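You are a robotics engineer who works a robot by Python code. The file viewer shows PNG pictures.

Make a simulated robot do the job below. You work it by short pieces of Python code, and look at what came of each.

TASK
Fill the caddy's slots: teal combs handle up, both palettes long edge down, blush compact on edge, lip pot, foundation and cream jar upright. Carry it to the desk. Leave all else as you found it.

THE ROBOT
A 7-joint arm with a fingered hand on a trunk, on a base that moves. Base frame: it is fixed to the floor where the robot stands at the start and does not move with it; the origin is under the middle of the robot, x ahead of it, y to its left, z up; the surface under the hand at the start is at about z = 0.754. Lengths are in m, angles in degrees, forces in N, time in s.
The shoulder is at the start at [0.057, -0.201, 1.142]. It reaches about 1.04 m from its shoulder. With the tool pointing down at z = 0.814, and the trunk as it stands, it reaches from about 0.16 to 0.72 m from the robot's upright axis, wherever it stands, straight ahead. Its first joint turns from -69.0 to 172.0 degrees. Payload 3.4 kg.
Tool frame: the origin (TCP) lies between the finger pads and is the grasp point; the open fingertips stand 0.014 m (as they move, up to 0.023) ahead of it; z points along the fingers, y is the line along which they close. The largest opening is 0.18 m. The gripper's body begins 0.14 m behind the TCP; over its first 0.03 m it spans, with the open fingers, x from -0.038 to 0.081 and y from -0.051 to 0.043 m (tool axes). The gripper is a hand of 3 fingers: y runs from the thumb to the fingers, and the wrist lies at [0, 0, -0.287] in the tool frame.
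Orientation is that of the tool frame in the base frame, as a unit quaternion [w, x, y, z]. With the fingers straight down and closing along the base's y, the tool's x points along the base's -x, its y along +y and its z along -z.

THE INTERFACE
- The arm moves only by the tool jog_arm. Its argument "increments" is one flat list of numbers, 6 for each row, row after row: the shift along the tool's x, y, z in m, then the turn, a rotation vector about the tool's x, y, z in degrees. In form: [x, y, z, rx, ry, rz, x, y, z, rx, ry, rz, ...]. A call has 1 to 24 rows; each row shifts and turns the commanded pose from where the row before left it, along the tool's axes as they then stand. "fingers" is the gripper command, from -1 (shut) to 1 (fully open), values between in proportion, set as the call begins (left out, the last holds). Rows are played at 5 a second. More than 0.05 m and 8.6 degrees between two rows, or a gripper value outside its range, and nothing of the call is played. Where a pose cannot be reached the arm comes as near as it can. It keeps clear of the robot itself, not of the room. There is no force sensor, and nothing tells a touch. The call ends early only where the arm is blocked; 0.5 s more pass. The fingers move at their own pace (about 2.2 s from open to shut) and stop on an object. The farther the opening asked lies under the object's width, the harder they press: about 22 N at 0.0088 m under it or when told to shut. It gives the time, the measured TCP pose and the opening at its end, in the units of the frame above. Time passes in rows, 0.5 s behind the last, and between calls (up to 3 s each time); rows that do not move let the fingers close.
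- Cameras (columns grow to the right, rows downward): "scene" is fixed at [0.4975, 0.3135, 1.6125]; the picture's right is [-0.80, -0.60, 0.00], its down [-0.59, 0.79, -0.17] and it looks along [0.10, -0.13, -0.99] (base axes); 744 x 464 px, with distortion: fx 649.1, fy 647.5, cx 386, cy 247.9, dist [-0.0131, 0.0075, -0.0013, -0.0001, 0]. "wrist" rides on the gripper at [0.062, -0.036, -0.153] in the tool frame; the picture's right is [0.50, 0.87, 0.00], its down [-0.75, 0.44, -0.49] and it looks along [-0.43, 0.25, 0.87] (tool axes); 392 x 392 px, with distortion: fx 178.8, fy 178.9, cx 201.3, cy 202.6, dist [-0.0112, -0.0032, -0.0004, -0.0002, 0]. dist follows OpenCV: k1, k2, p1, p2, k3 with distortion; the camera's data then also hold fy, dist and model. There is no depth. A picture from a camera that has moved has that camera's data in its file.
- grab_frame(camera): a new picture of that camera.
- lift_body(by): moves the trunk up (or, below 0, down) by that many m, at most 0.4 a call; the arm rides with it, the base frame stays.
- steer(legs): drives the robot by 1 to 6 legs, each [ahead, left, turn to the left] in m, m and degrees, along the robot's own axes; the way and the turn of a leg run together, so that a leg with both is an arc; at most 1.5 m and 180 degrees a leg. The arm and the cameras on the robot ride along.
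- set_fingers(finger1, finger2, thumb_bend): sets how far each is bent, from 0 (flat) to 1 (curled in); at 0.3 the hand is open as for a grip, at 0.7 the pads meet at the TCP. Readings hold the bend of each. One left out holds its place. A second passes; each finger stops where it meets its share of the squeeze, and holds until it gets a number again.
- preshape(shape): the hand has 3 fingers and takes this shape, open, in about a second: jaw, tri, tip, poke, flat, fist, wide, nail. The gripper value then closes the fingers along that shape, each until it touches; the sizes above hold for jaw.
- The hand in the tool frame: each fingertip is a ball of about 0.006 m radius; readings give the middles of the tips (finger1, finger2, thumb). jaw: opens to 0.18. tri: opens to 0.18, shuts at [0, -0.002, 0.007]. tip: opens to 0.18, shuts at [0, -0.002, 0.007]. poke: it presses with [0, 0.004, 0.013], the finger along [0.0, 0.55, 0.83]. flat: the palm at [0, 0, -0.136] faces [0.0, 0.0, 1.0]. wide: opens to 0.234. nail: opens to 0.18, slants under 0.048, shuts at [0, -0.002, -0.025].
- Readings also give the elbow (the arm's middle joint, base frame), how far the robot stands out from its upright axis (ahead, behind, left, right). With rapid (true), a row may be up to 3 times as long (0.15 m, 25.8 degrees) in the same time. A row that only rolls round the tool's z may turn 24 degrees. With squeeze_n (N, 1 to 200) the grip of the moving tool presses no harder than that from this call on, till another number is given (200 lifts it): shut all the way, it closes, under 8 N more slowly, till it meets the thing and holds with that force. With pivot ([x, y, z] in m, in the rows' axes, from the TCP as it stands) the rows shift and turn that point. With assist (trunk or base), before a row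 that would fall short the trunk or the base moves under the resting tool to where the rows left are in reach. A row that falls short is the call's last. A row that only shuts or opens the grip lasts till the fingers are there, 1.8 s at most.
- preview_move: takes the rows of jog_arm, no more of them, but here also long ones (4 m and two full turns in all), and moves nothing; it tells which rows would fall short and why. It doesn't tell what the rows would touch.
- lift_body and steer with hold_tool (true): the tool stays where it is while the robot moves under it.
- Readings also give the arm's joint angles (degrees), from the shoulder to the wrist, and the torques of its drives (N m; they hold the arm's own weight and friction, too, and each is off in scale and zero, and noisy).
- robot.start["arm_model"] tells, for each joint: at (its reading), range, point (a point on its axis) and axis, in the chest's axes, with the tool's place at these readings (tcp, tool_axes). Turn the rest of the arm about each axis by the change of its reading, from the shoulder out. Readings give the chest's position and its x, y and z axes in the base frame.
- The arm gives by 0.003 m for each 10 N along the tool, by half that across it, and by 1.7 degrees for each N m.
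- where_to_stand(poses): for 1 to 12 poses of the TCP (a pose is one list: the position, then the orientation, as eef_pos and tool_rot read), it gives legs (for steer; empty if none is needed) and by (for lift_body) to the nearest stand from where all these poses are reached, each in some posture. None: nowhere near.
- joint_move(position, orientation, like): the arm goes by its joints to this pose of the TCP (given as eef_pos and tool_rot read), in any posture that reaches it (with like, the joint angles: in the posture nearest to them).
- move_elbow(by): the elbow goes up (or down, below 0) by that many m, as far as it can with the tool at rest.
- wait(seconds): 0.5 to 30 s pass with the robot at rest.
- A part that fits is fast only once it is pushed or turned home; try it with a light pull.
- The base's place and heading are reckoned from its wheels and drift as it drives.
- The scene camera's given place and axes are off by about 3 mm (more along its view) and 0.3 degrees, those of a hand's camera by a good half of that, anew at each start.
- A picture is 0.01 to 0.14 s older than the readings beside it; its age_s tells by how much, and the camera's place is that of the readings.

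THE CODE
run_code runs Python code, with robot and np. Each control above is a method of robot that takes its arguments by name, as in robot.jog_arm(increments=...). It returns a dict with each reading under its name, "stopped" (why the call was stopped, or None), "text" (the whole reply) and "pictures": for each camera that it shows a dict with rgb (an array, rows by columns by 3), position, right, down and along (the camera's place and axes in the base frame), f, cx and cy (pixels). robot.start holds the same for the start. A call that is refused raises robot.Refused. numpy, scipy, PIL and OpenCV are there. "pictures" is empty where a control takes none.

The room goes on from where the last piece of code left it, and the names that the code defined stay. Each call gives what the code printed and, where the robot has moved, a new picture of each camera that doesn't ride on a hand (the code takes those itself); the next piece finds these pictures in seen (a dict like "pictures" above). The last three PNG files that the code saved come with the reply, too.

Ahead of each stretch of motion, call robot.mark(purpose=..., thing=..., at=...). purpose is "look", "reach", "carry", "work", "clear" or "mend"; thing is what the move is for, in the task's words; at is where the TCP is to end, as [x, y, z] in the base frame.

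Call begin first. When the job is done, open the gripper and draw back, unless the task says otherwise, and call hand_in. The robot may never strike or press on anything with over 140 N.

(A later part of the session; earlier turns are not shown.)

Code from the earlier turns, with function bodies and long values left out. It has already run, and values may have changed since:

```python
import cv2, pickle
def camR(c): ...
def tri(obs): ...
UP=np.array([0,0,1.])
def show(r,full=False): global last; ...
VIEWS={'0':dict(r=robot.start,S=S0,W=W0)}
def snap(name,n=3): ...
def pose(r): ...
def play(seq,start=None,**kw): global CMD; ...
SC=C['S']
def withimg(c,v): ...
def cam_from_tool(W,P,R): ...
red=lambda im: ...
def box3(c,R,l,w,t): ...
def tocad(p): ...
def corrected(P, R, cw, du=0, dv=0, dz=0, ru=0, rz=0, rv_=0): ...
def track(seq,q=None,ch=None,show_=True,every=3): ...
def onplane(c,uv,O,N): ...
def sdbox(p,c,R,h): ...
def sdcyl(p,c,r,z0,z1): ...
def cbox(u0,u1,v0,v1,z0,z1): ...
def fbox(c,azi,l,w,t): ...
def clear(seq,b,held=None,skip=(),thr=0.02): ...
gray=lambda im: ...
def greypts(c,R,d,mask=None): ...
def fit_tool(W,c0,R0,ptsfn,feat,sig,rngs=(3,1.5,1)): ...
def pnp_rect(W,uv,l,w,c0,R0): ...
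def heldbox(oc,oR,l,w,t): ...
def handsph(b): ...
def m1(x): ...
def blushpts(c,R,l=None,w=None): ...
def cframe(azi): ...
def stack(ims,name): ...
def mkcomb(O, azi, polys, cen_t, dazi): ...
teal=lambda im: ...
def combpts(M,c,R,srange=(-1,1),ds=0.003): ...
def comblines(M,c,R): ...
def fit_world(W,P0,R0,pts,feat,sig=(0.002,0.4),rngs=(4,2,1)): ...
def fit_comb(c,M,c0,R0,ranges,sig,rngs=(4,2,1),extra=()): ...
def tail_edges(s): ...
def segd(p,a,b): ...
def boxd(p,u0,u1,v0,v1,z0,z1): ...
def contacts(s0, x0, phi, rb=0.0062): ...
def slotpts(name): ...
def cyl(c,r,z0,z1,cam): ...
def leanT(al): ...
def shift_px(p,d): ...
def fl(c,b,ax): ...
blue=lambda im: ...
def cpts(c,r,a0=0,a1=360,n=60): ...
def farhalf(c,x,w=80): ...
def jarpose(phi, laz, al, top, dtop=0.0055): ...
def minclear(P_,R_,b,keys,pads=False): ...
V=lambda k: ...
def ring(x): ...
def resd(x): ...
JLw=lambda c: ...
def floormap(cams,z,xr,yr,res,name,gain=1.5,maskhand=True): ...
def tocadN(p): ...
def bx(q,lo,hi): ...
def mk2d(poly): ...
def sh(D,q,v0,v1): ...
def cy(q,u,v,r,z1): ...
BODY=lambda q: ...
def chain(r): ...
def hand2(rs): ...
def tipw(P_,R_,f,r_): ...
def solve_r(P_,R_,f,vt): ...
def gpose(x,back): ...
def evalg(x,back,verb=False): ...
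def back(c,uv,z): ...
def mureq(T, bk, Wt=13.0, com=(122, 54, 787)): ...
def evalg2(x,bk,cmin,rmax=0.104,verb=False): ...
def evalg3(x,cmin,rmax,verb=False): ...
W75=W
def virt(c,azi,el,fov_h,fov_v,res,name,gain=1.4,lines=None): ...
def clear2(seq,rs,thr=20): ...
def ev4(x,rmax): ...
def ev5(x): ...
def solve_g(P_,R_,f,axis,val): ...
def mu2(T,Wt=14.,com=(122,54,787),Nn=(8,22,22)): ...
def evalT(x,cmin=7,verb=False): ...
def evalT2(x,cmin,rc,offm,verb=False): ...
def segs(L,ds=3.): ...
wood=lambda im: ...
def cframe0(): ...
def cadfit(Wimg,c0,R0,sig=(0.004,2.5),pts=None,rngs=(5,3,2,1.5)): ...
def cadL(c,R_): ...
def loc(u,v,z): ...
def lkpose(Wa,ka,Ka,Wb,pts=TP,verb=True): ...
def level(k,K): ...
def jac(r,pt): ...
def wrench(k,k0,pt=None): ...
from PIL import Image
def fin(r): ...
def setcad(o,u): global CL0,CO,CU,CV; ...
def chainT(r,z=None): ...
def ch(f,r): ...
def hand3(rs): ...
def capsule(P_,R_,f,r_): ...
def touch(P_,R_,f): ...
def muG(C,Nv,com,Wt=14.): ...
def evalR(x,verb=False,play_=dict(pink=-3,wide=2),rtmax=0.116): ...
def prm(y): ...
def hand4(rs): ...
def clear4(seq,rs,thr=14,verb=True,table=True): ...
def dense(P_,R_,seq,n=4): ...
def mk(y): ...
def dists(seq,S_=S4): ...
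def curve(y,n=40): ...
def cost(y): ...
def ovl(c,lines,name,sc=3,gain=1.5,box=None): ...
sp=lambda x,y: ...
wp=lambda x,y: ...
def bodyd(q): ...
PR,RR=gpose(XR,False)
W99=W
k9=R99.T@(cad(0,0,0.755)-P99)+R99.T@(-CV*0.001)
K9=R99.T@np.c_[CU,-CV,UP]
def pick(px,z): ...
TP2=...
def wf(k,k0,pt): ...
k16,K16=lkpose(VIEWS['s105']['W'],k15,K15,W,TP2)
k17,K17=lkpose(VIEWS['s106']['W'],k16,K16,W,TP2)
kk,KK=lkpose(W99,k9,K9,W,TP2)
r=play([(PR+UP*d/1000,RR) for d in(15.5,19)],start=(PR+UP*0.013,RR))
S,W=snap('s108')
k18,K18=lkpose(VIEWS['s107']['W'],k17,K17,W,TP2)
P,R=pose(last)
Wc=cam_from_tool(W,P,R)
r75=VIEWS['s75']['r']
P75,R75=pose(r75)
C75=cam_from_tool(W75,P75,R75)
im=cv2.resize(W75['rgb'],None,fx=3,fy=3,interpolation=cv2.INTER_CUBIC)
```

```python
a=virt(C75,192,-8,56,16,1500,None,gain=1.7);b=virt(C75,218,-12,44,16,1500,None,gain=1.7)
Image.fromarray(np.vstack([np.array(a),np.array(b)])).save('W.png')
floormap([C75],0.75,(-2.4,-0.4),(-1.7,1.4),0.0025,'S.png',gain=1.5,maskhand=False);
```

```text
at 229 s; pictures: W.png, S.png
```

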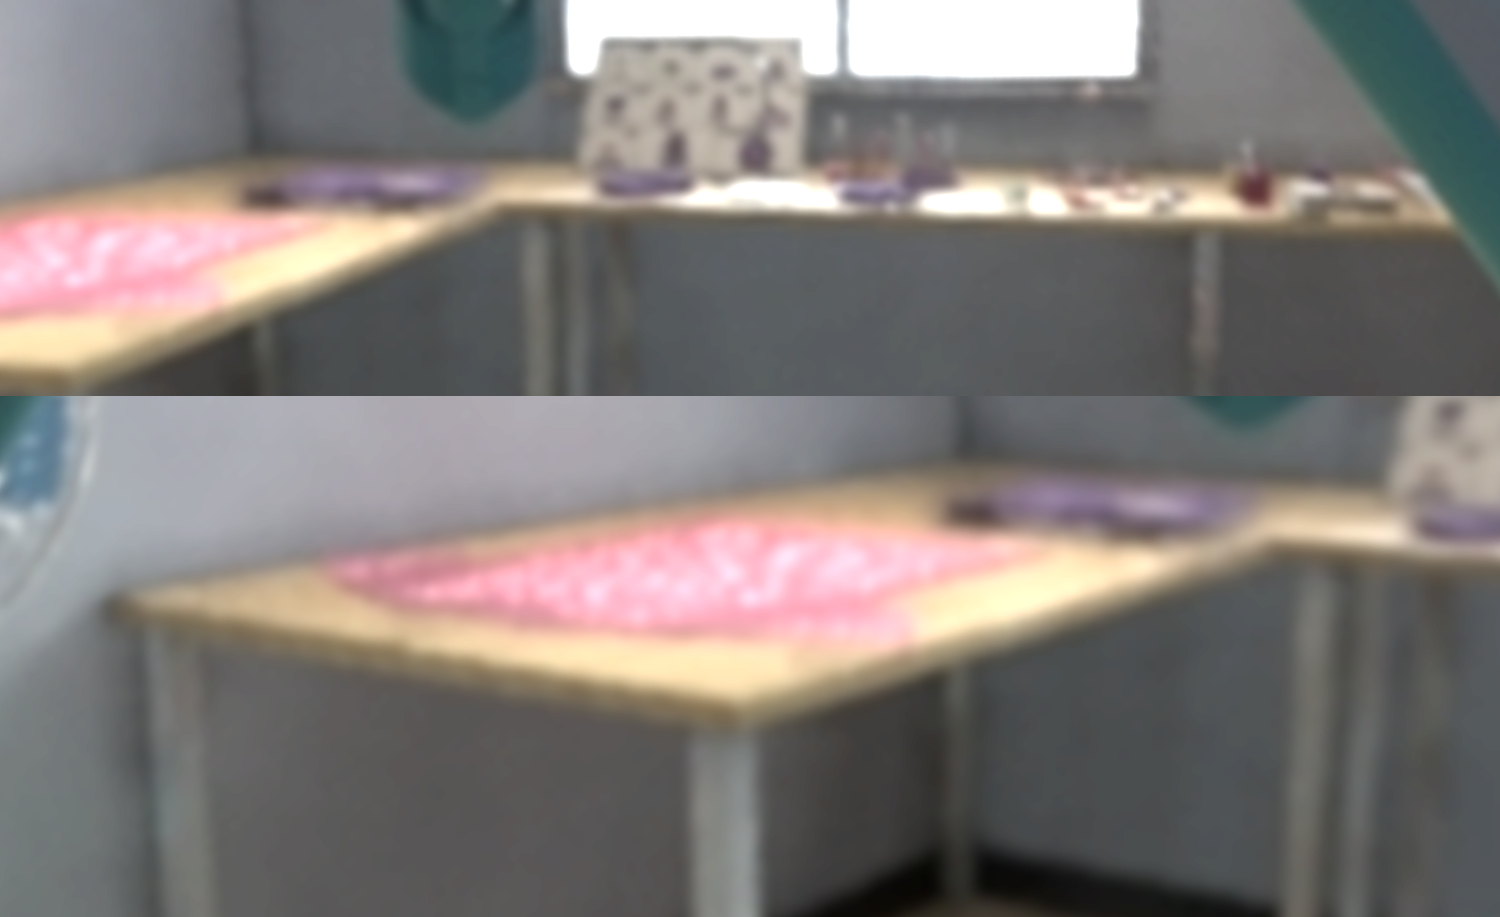

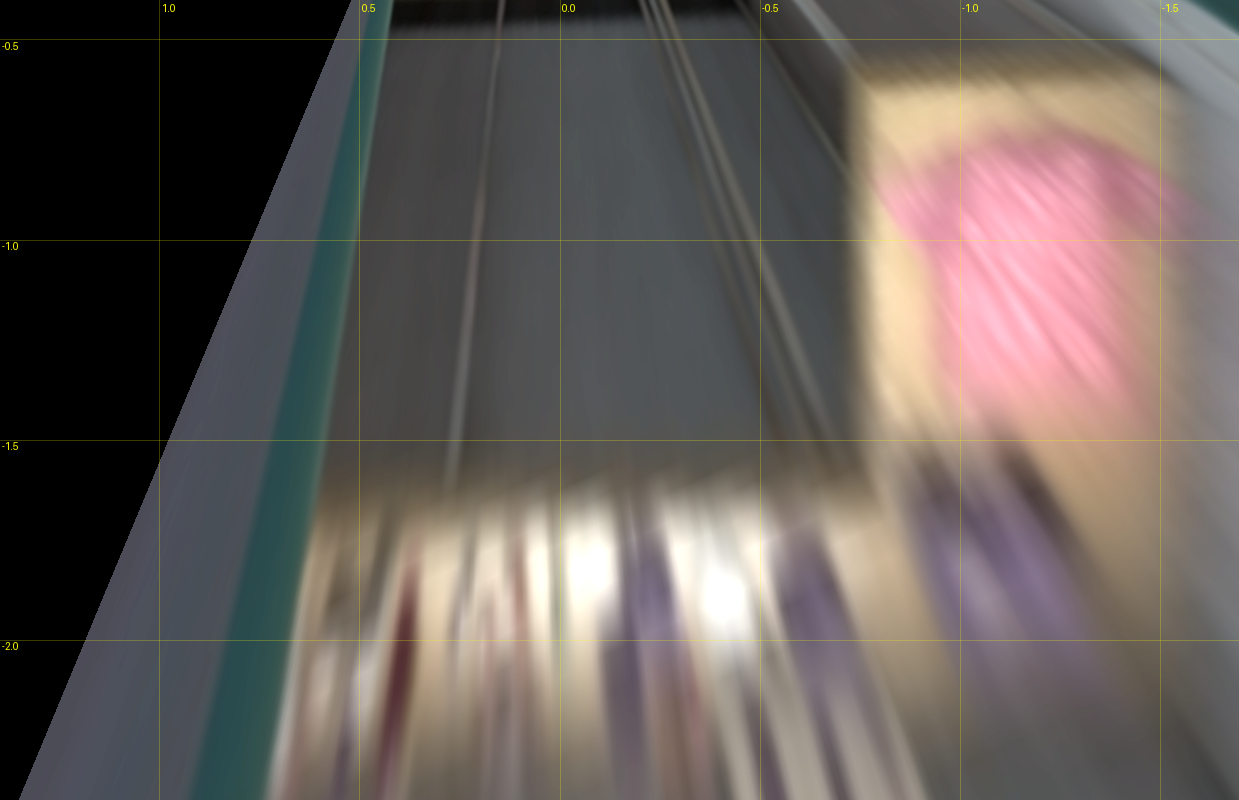

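```python
robot.mark(purpose='carry',thing='caddy',at=[float(x) for x in PR+UP*0.08])
r=play([(PR+UP*d/1000,RR) for d in(47,68,79)],start=(PR+UP*0.019,RR));print(fin(r),r['joint torques'])
S,W=snap('s109');wrench('s109','s98');k19,K19=lkpose(VIEWS['s108']['W'],k18,K18,W,TP2);level(k19,K19);print(((np.array(r['fingertips'])-k19)@K19*1000).round(1))
SS=withimg(SC,S);P,R=pose(last);Wc=cam_from_tool(W,P,R)
ovl(Wc,cadL(P+R@k19,R@K19),'W.png',2)
print(r['text'])
```

```text
t 230.7 pos [0.5165, 0.1597, 0.8756] q [0.113, 0.713, 0.683, 0.11] w 0.1166 stopped None
  joints [88.1, 59.8, -102.9, 120.1, 62.1, -69.7, 69.2] elbow [0.1713, -0.094, 1.2185] base [-0.0745, 0.4254, -0.1]
  bend [0.68, 0.69, 0.33] tips [[0.0059, 0.0146, 0.0055], [-0.0025, 0.013, 0.0063], [0.0003, -0.1151, -0.0058]]
  err mm [ 0.5  0.2 -0.9] deg [ 0.14 -0.15 -0.13] rows 3
r  12.4 l  9.7 z  5.5 | r   8.7 l-10.0 z  6.3 | r 115.1 l  0.3 z -5.8 [27.41, -0.19, 18.87, 0.66, -1.94, 0.36, -0.01]
s109 force by hand [ 0.7  0.8 14.3] torque [-0.14  0.46 -0.01] res [-0.78 -1.74  1.43 -0.97  0.06 -0.05 -0.02]
 shift mm (u,-v,z) [ 0.   0.1 -0.2] rot [0.05 0.05 0.04] res px 0.09
 tilt deg 1.26 up [-0.022 -0.002  1.   ] bottom corners z (BL,BR,FR,FL) [0.8265, 0.8257, 0.8231, 0.8239]
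[[ 117.5    5.2   48.7]
 [ 125.9    3.9   47.5]
 [ 122.  -122.2   21.8]]
t: 230.7
eef_pos: [0.5165, 0.1597, 0.8756]
tool_rot: [0.113, 0.713, 0.683, 0.11]
gripper_width: 0.1166
shape: wide
bend: [0.68, 0.69, 0.33]
fingertips: [[0.0059, 0.0146, 0.0055], [-0.0025, 0.013, 0.0063], [0.0003, -0.1151, -0.0058]]
joint angles: [88.1, 59.8, -102.9, 120.1, 62.1, -69.7, 69.2]
joint torques: [27.41, -0.19, 18.87, 0.66, -1.94, 0.36, -0.01]
elbow: [0.1713, -0.094, 1.2185]
joints allow a turn about the tool's z of: [110.0, -250.0]
trunk travel left (down, up): [-0.35, 0.192]
robot x, y, heading: [-0.0745, 0.4254, -0.1]
stands out: [0.624, 0.273, 0.268, 0.599]
chest position: [-0.0602, 0.4184, 1.2426]
chest axes: [[0.9992, -0.0026, -0.0411], [0.0028, 1.0, 0.0057], [0.0411, -0.0058, 0.9991]]
at 231 s; pictures: scene, W.png
```

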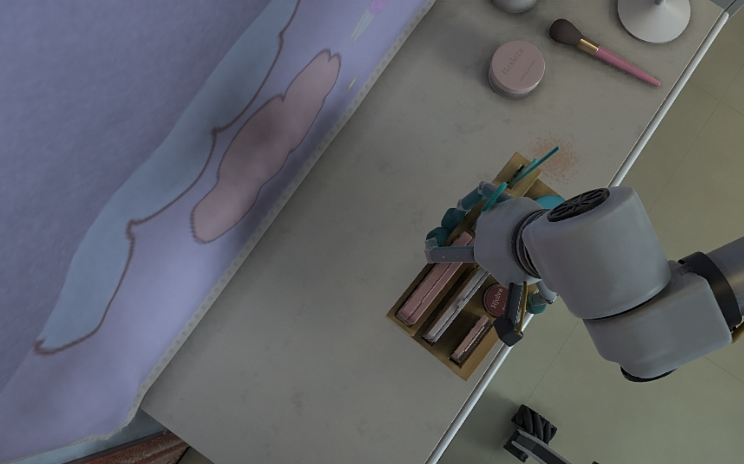

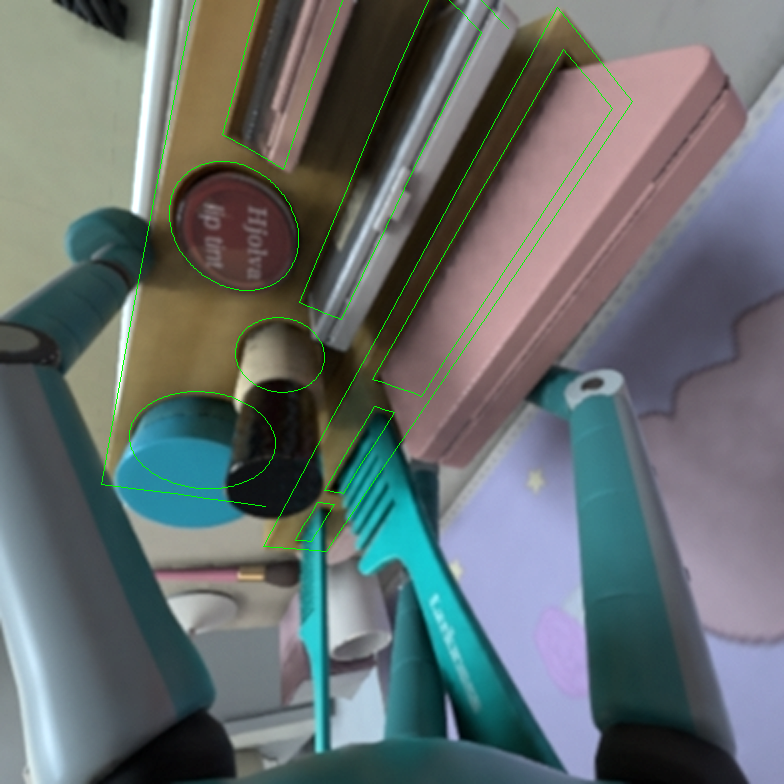

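```python
def leg(x,y,h):
    x0_,y0_,h0=last['robot x, y, heading'];dh=h-h0;a=np.radians(h0+dh/2);d=np.array([x-x0_,y-y0_])
    s=np.sinc(np.radians(dh/2)/np.pi);return [float((np.cos(a)*d[0]+np.sin(a)*d[1])/s),float((-np.sin(a)*d[0]+np.cos(a)*d[1])/s),float(dh)]
def check(name,prev,k,K):
    global S,W,P,R,Wc
    S,W=snap(name,n=4);k2,K2=lkpose(VIEWS[prev]['W'],k,K,W,TP3);level(k2,K2);print(((np.array(last['fingertips'])-k2)@K2*1000).round(1))
    P,R=pose(last);Wc=cam_from_tool(W,P,R);VIEWS[name]['C']=Wc;return k2,K2
TP3=TP2[[0,1,2,3,4,5,6,7,10,11,13,14,15,16,17,21]]
L=leg(-0.55,0.40,-60);print(L)
robot.mark(purpose='carry',thing='caddy',at=[-0.48,-0.24,0.876])
r=robot.steer(legs=[L]);show(r);print(fin(r),r['joint torques'])
k20,K20=check('s110','s109',k19,K19)
ovl(Wc,cadL(P+R@k20,R@K20),'W.png',3)
```

```text
[-0.4176291091003435, -0.27232885680979896, -59.9]
t 234.2 pos [-0.4791, -0.2449, 0.8765] q [0.151, 0.959, 0.239, 0.036] w 0.1165 stopped None
  joints [88.1, 59.4, -102.9, 119.9, 62.3, -70.1, 69.0] elbow [-0.87, -0.0768, 1.2181] base [-0.5532, 0.4026, -59.7]
  bend [0.68, 0.69, 0.33] tips [[0.0049, 0.0126, 0.0047], [-0.0025, 0.013, 0.0063], [0.0003, -0.1151, -0.0058]]
r  10.5 l  8.5 z  4.7 | r   8.7 l-10.0 z  6.3 | r 115.1 l  0.3 z -5.8 [26.55, 0.47, 18.75, 0.66, -1.95, 0.52, -0.04]
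 shift mm (u,-v,z) [ 0.6 -0.   0.4] rot [-0.25 -1.14 -0.19] res px 0.27
 tilt deg 1.46 up [0.014 0.021 1.   ] bottom corners z (BL,BR,FR,FL) [0.8243, 0.8297, 0.8283, 0.8229]
[[ 118.2    2.9   48.9]
 [ 125.6    3.8   47.3]
 [ 121.6 -122.2   21.2]]
at 234 s; pictures: scene, W.png
```

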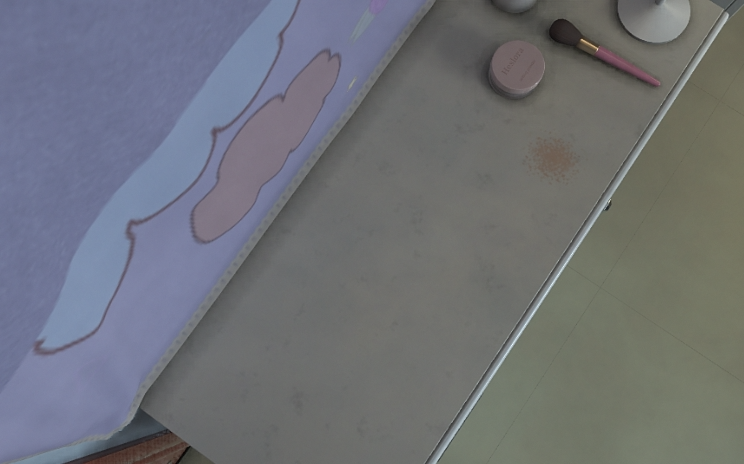

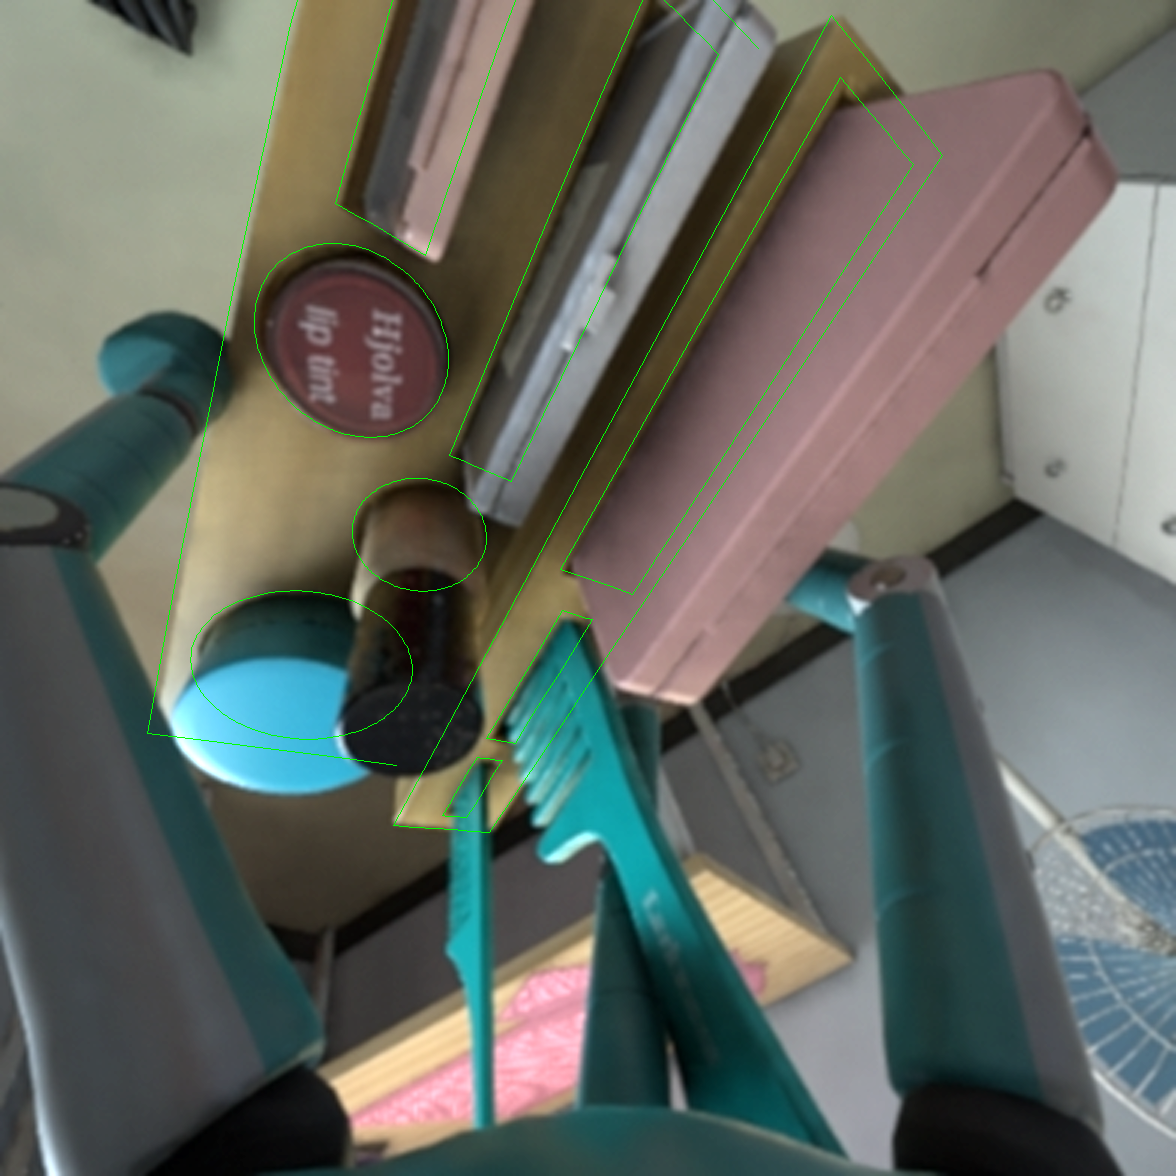

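```python
L=leg(-0.62,0.33,-115);print(L)
robot.mark(purpose='carry',thing='caddy',at=[-1.11,-0.09,0.876])
r=robot.steer(legs=[L]);show(r);print(fin(r),r['joint torques'])
k21,K21=check('s111','s109',k19,K19)
Image.fromarray(cv2.resize(W['rgb'],None,fx=3,fy=3,interpolation=cv2.INTER_CUBIC)[::-1,::-1]).save('W.png')
floormap([Wc],0.75,(-2.4,-0.4),(-1.7,1.4),0.0025,'S.png',gain=1.2,maskhand=False);
```

```text
[0.07220398785977258, -0.0728812977022364, -55.3]
t 237.3 pos [-1.1105, -0.0966, 0.8764] q [0.151, 0.96, -0.234, -0.039] w 0.116 stopped None
  joints [88.1, 59.3, -102.9, 119.9, 62.3, -70.2, 69.1] elbow [-1.1946, 0.3176, 1.2182] base [-0.6211, 0.3286, -115.2]
  bend [0.68, 0.69, 0.33] tips [[0.0049, 0.0126, 0.0047], [-0.0025, 0.013, 0.0063], [0.0003, -0.1151, -0.0058]]
r  10.5 l  8.5 z  4.7 | r   8.7 l-10.0 z  6.3 | r 115.1 l  0.3 z -5.8 [27.31, 0.78, 18.39, 0.95, -2.01, 0.42, -0.01]
 shift mm (u,-v,z) [0.1 0.5 1. ] rot [ 0.2  -0.07 -0.07] res px 0.35
 tilt deg 1.26 up [0.014 0.017 1.   ] bottom corners z (BL,BR,FR,FL) [0.8274, 0.8286, 0.826, 0.8249]
[[ 118.3    2.7   47.8]
 [ 125.7    3.5   46.3]
 [ 122.  -122.7   21.1]]
at 237 s; pictures: scene, W.png, S.png
```

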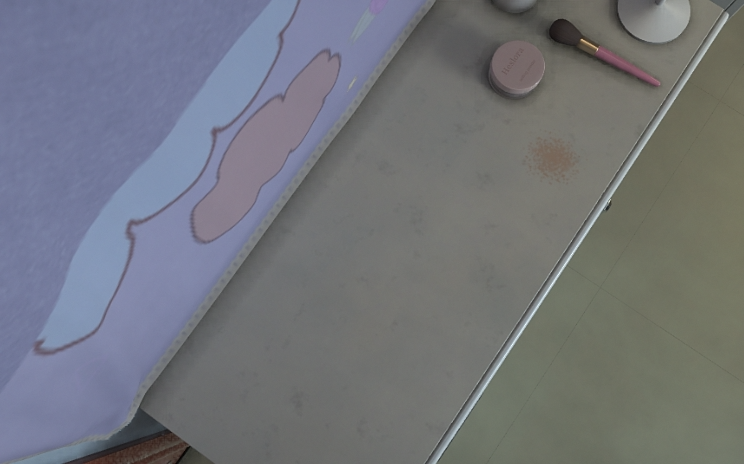

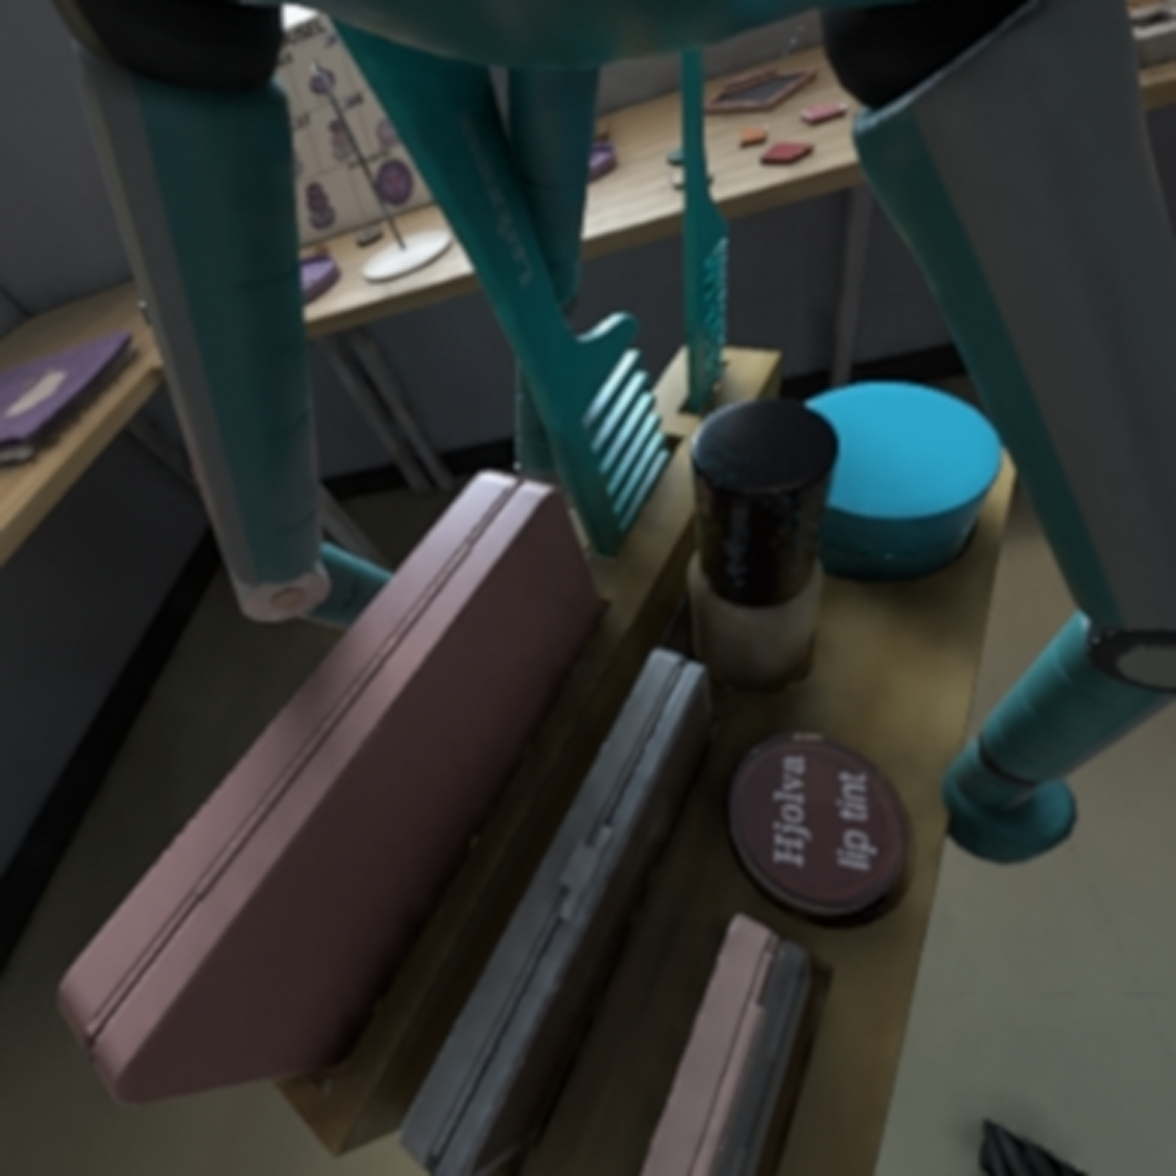

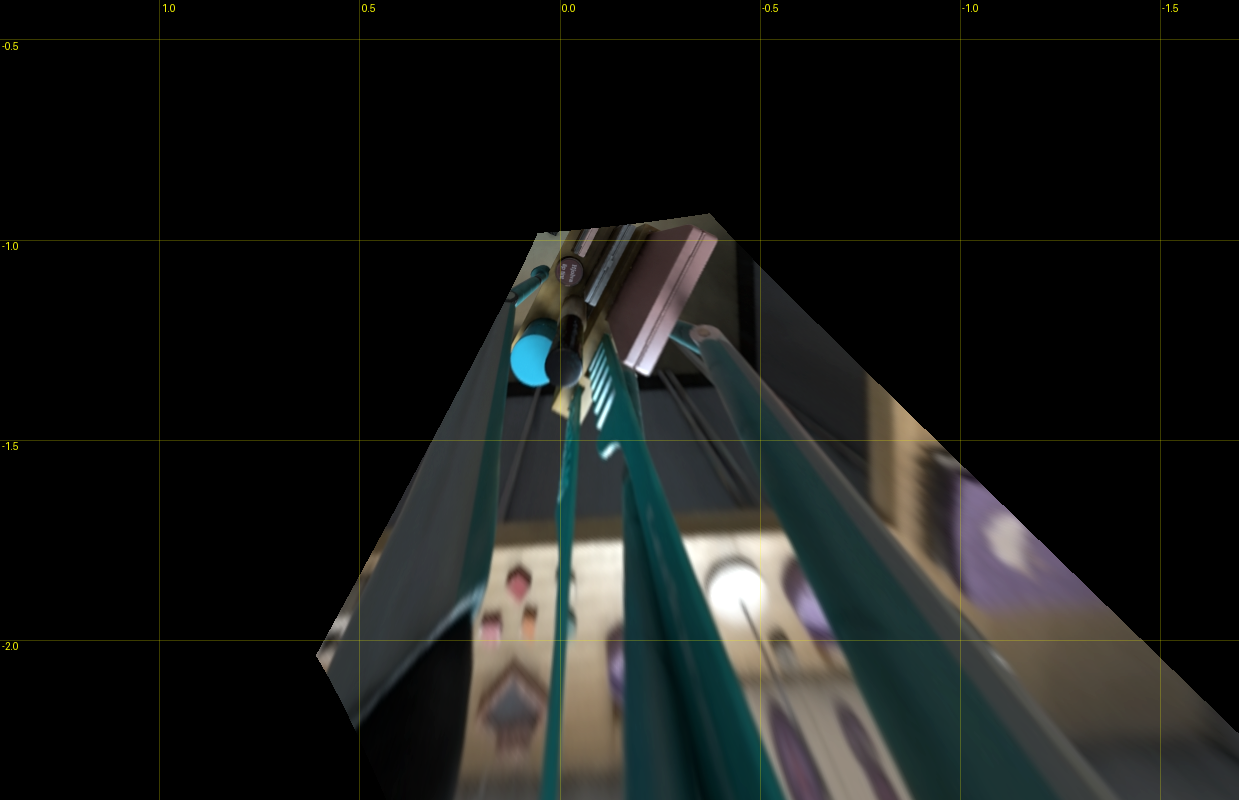

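```python
L=leg(-0.66,0.42,-160);print(L)
robot.mark(purpose='look',thing='desk',at=[-1.31,0.47,0.876])
r=robot.steer(legs=[L]);show(r);print(fin(r),r['joint torques'])
k22,K22=check('s112','s109',k19,K19)
Image.fromarray(cv2.resize(W['rgb'],None,fx=3,fy=3,interpolation=cv2.INTER_CUBIC)[::-1,::-1]).save('W.png')
floormap([Wc],0.75,(-2.4,-0.4),(-1.2,1.9),0.0025,'S.png',gain=1.2,maskhand=False);
```

```text
[-0.03375875236765015, -0.09615602127259204, -44.8]
t 239.9 pos [-1.3057, 0.4729, 0.8758] q [0.125, 0.796, -0.585, -0.094] w 0.1159 stopped None
  joints [88.2, 59.2, -102.9, 119.9, 62.3, -70.2, 69.2] elbow [-1.0697, 0.8238, 1.2169] base [-0.6591, 0.4249, -160.7]
  bend [0.68, 0.69, 0.33] tips [[0.0049, 0.0126, 0.0047], [-0.0025, 0.013, 0.0063], [0.0003, -0.1151, -0.0058]]
r  10.5 l  8.5 z  4.7 | r   8.7 l-10.0 z  6.3 | r 115.1 l  0.3 z -5.8 [27.08, 0.73, 18.3, 0.77, -1.96, 0.49, -0.07]
 shift mm (u,-v,z) [0.8 0.6 3.4] rot [ 1.95 -1.23 -1.05] res px 0.46
 tilt deg 3.33 up [ 0.058 -0.007  0.998] bottom corners z (BL,BR,FR,FL) [0.8287, 0.8344, 0.828, 0.8223]
[[ 117.     3.2   43.7]
 [ 124.4    4.    42.1]
 [ 122.3 -122.9   20.8]]
at 240 s; pictures: scene, W.png, S.png
```

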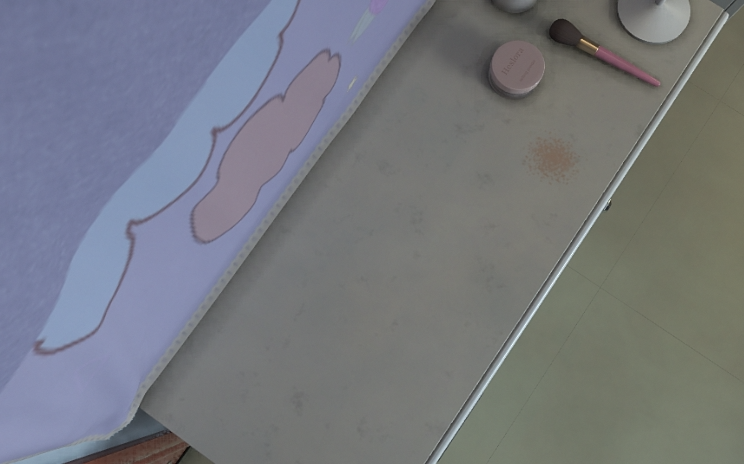

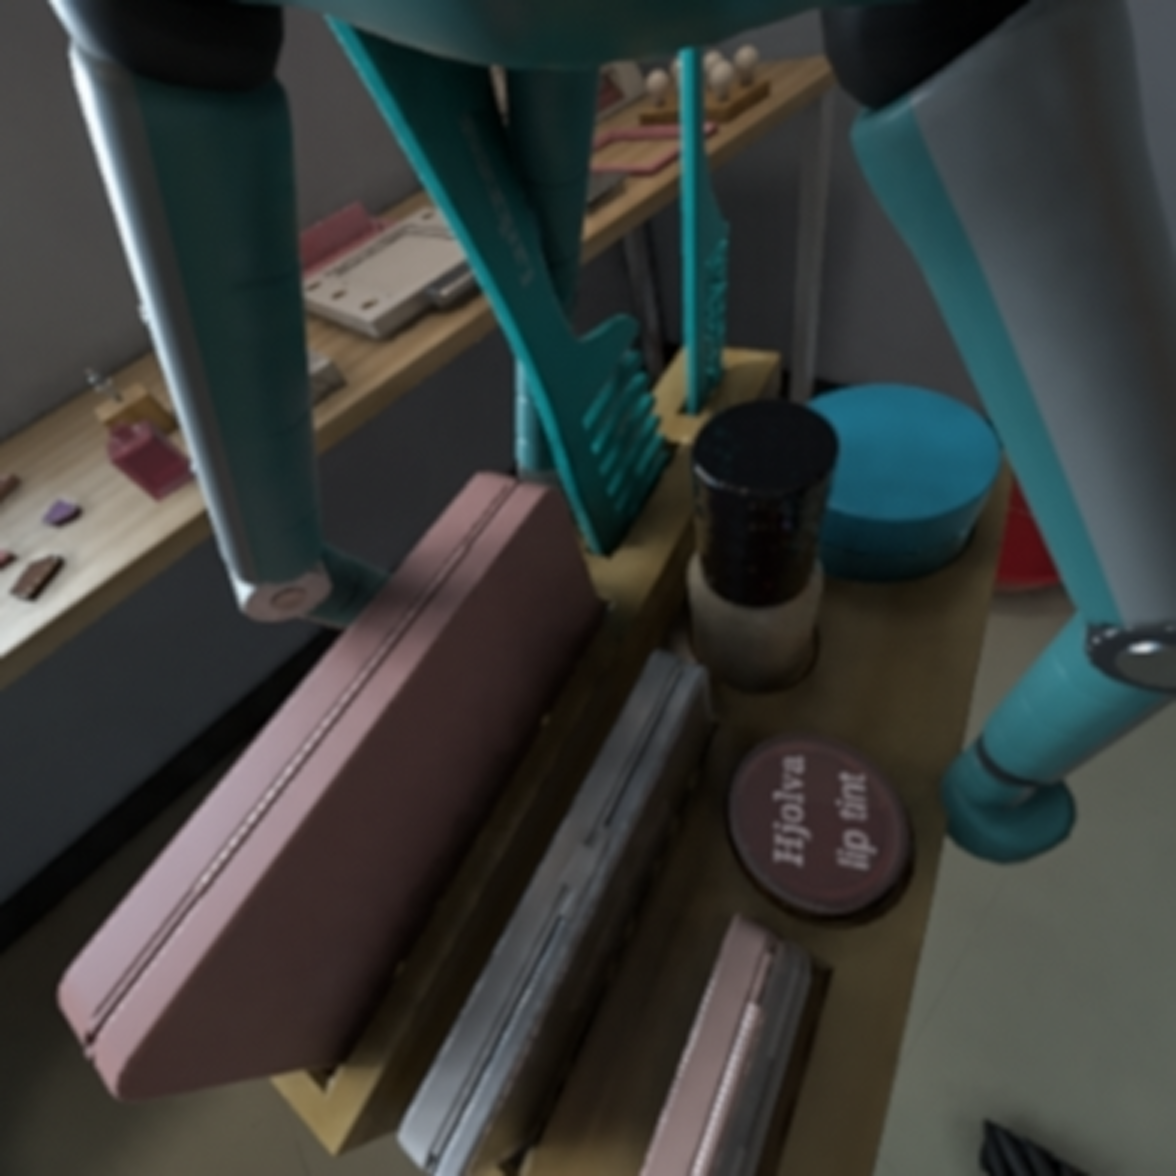

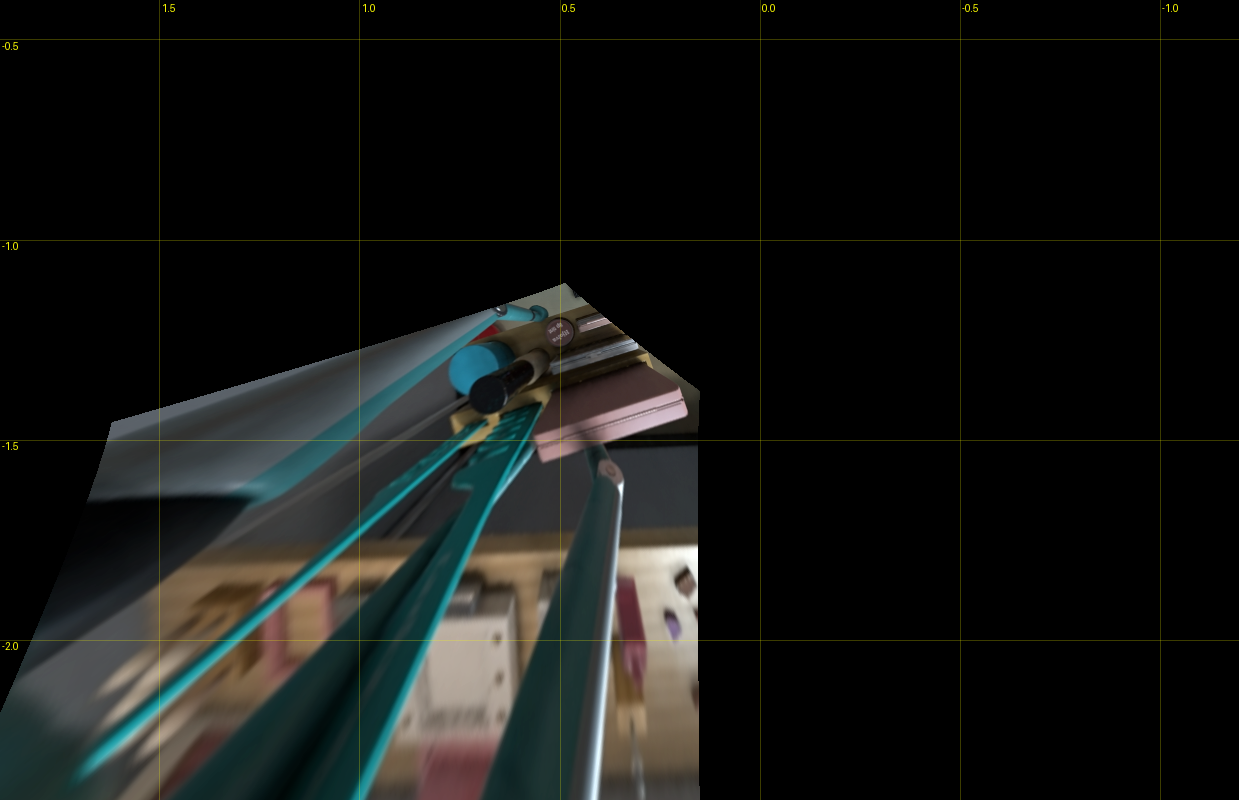

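```python
C110,C111,C112=[VIEWS[k]['C'] for k in('s110','s111','s112')]
fl=lambda x,y:np.array([(1176-x)/3-0.5,(1176-y)/3-0.5])
def zoom(c,box,sc,gain=1.3):
    im=np.clip(cv2.resize(c['rgb'][box[1]:box[3],box[0]:box[2]],None,fx=sc,fy=sc,interpolation=cv2.INTER_CUBIC)*float(gain),0,255).astype(np.uint8)
    for x in range((box[0]//10+1)*10,box[2],10): X=int((x+0.5-box[0])*sc);cv2.line(im,(X,0),(X,8),(0,255,0),1);cv2.putText(im,str(x),(X-12,20),0,0.4,(0,255,0),1)
    for y in range((box[1]//10+1)*10,box[3],10): Y=int((y+0.5-box[1])*sc);cv2.line(im,(0,Y),(8,Y),(0,255,0),1);cv2.putText(im,str(y),(10,Y+4),0,0.4,(0,255,0),1)
    return im
Image.fromarray(np.vstack([zoom(C110,(95,270,295,385),7,1.0),zoom(C75,(145,225,345,285),7,1.5)])).save('W.png')
a=floormap([C110],0.74,(-1.9,-0.4),(-1.7,-0.6),0.002,None,gain=1.0,maskhand=False);b=floormap([C75],0.74,(-1.9,-0.4),(-1.7,-0.6),0.002,None,gain=1.4,maskhand=False);c=floormap([C111],0.74,(-1.9,-0.4),(-1.7,-0.6),0.002,None,gain=1.4,maskhand=False)
Image.fromarray(np.hstack([np.array(x) for x in(a,b,c)])).save('S.png')
```

```text
at 240 s; pictures: W.png, S.png
```

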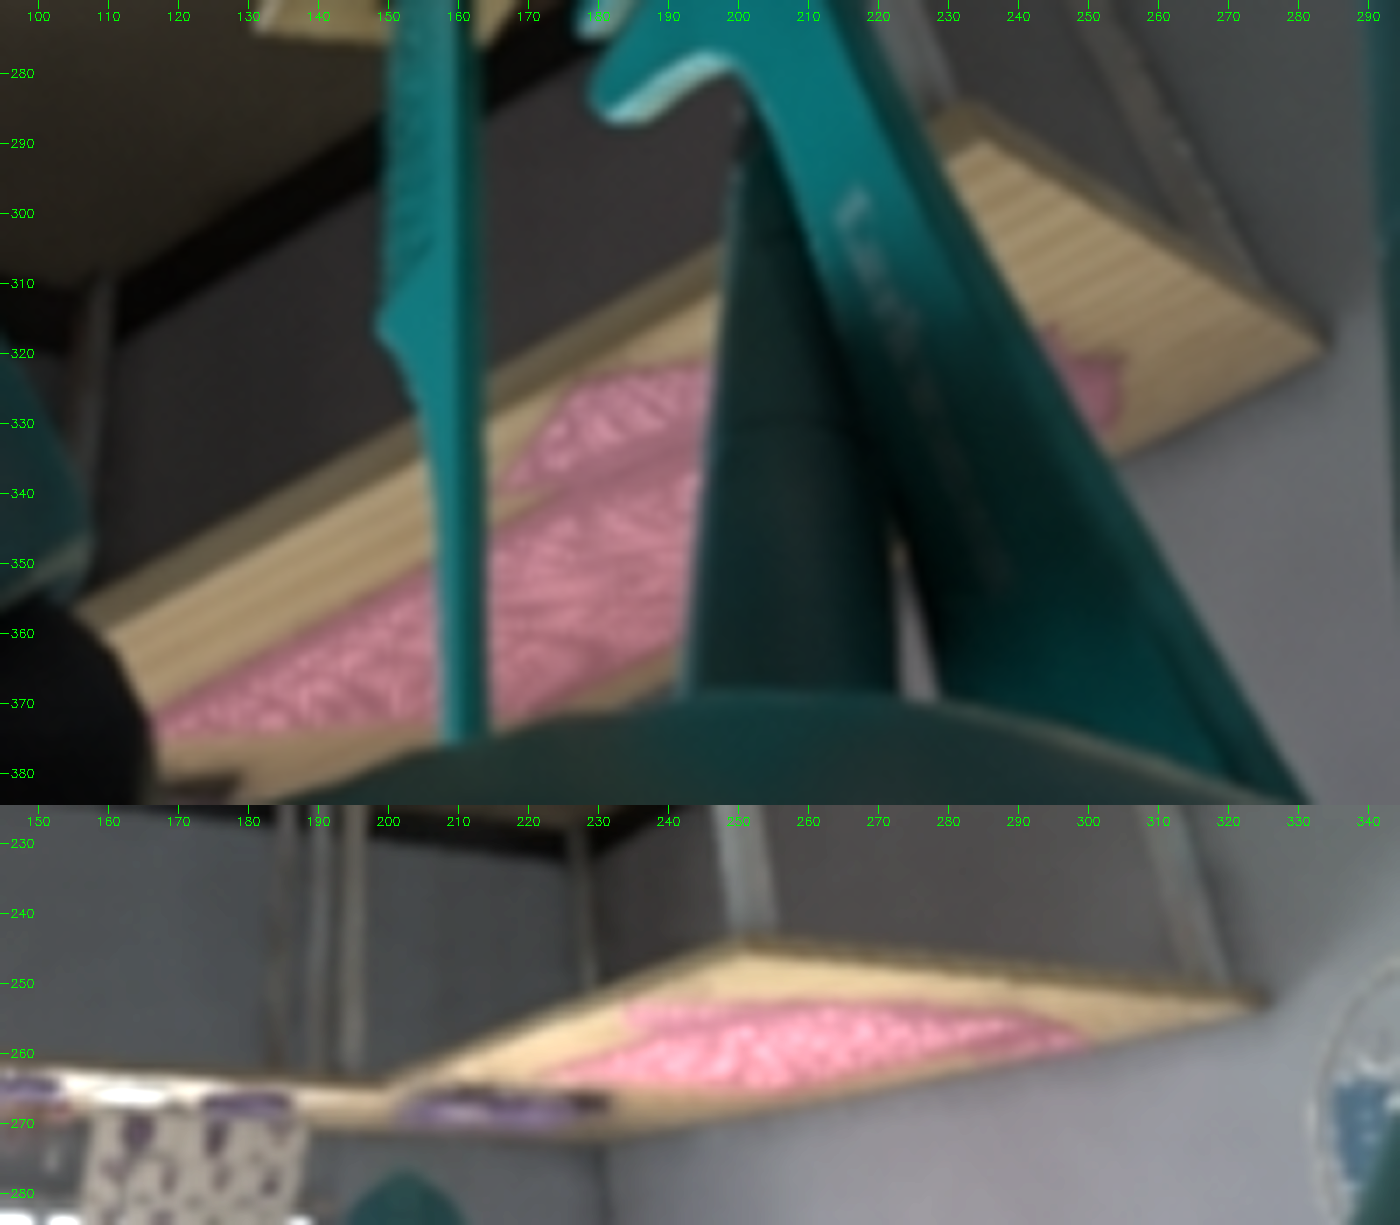

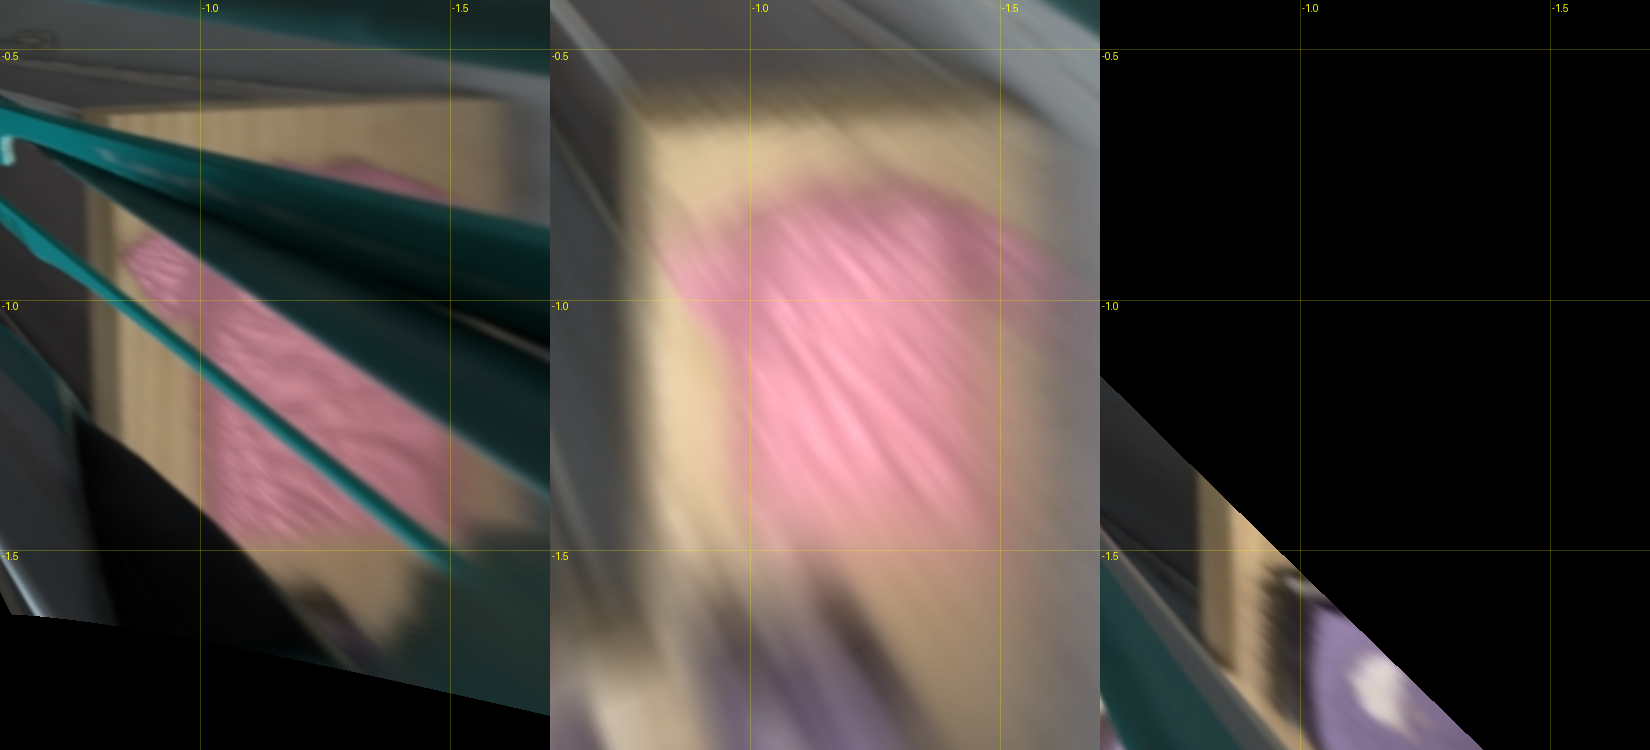

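```python
for a_,b_ in(((234.6,289.5),(250.8,246.3)),((284,319.8),(325,253.3))):
    print(tri([(C110,np.array(a_)),(C75,np.array(b_))]))
cams=[]
for k,v in VIEWS.items():
    if 'W' in v and 'eef_pos' in v['r']:
        c=cam_from_tool(v['W'],*pose(v['r']));c['key']=k;cams.append(c)
def cover(c,pts):
    Q=(pts-np.array(c['position']))@camR(c).T;ok=(Q[:,2]>0.05)&(np.abs(Q[:,0])<1.05*Q[:,2])&(np.abs(Q[:,1])<1.05*Q[:,2]);return ok.mean()
pts=np.array([[x,1.45,z] for x in np.linspace(-1.7,0.6,12) for z in(0.1,0.4,0.7)])
sc_=sorted([(cover(c,pts),i) for i,c in enumerate(cams)],reverse=True)[:14];print([(round(s,2),cams[i]['key']) for s,i in sc_])
sel=[];
for s,i in sc_:
    if all(np.array(cams[i]['along'])@np.array(cams[j]['along'])<0.985 for j in sel): sel.append(i)
ims=[np.array(virt(cams[i],115,-25,110,70,760,None,gain=1.6)) for i in sel[:4]];print([cams[i]['key'] for i in sel[:4]])
while len(ims)<4: ims.append(ims[0]*0)
Image.fromarray(np.vstack([np.hstack(ims[:2]),np.hstack(ims[2:])])).save('W.png')
```

```text
(array([-0.6185, -0.7687,  0.7567]), [array([-0.3, -0.6]), array([0.1, 0.3])])
(array([-0.5906, -1.5196,  0.7526]), [array([-0.4, -0.7]), array([0.2, 0.5])])
[(np.float64(0.61), '29'), (np.float64(0.61), '25'), (np.float64(0.58), '28'), (np.float64(0.58), '27'), (np.float64(0.58), '26'), (np.float64(0.19), 's112'), (np.float64(0.17), '1'), (np.float64(0.06), '5'), (np.float64(0.06), '4'), (np.float64(0.06), '3'), (np.float64(0.06), '2'), (np.float64(0.06), '0'), (np.float64(0.03), '20'), (np.float64(0.03), '19')]
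['29', 's112', '1', '20']
at 240 s; pictures: W.png
```

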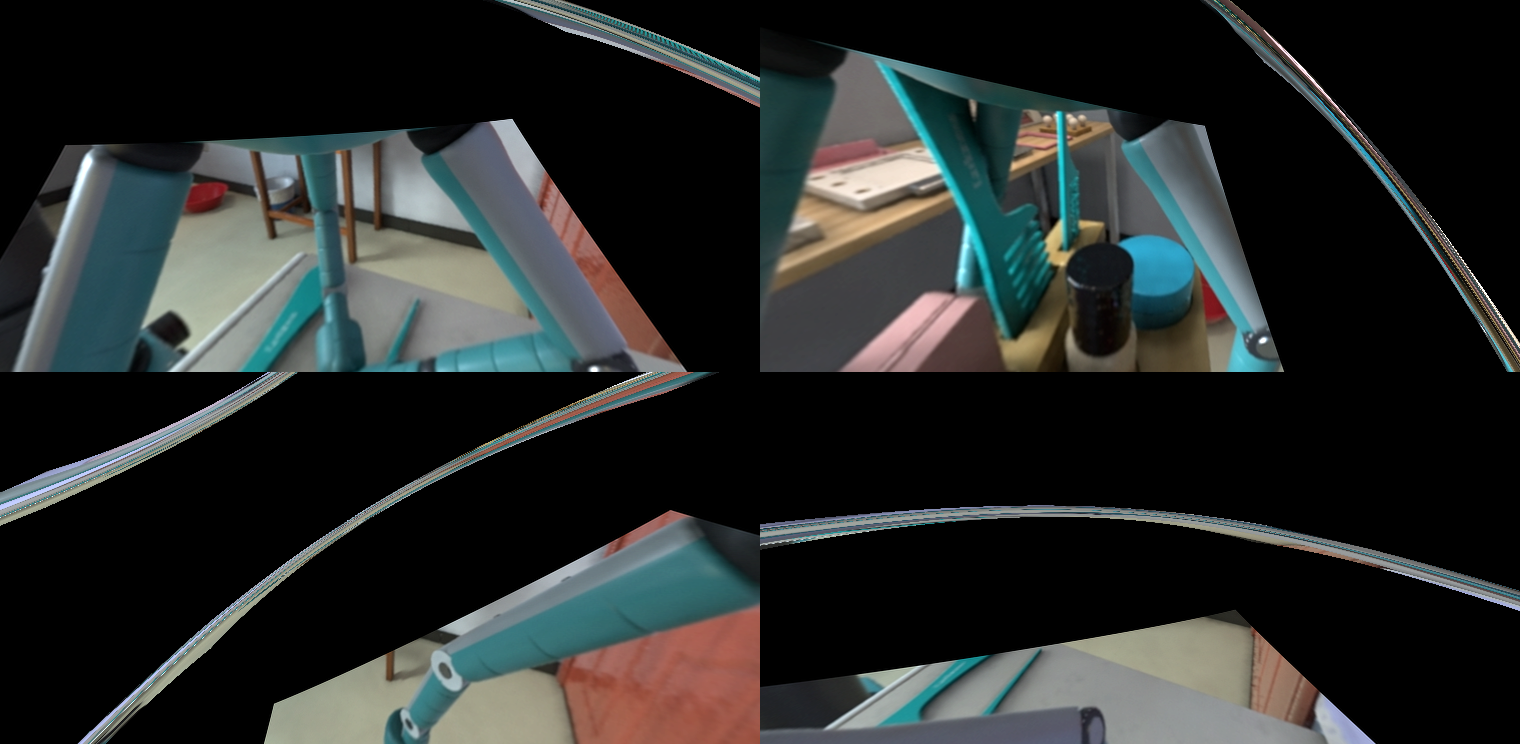

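```python
c29=[c for c in cams if c['key']=='29'][0];c25=[c for c in cams if c['key']=='25'][0]
print(c29['position'],c25['position'])
def boost(c):
    return c
Image.fromarray(np.hstack([zoom(c29,(100,250,300,392),4,1.7)[::-1,::-1],zoom(c25,(100,250,300,392),4,1.7)[::-1,::-1]])).save('W.png')
a=virt(c25,108,-22,50,34,1200,'S.png',gain=1.7)
floormap([c25],0.0,(-2.3,0.9),(0.3,1.9),0.003,'F.png',gain=1.6,maskhand=False);
```

```text
[0.521  0.3982 0.9127] [0.519  0.3999 0.9176]
at 240 s; pictures: W.png, S.png, F.png
```

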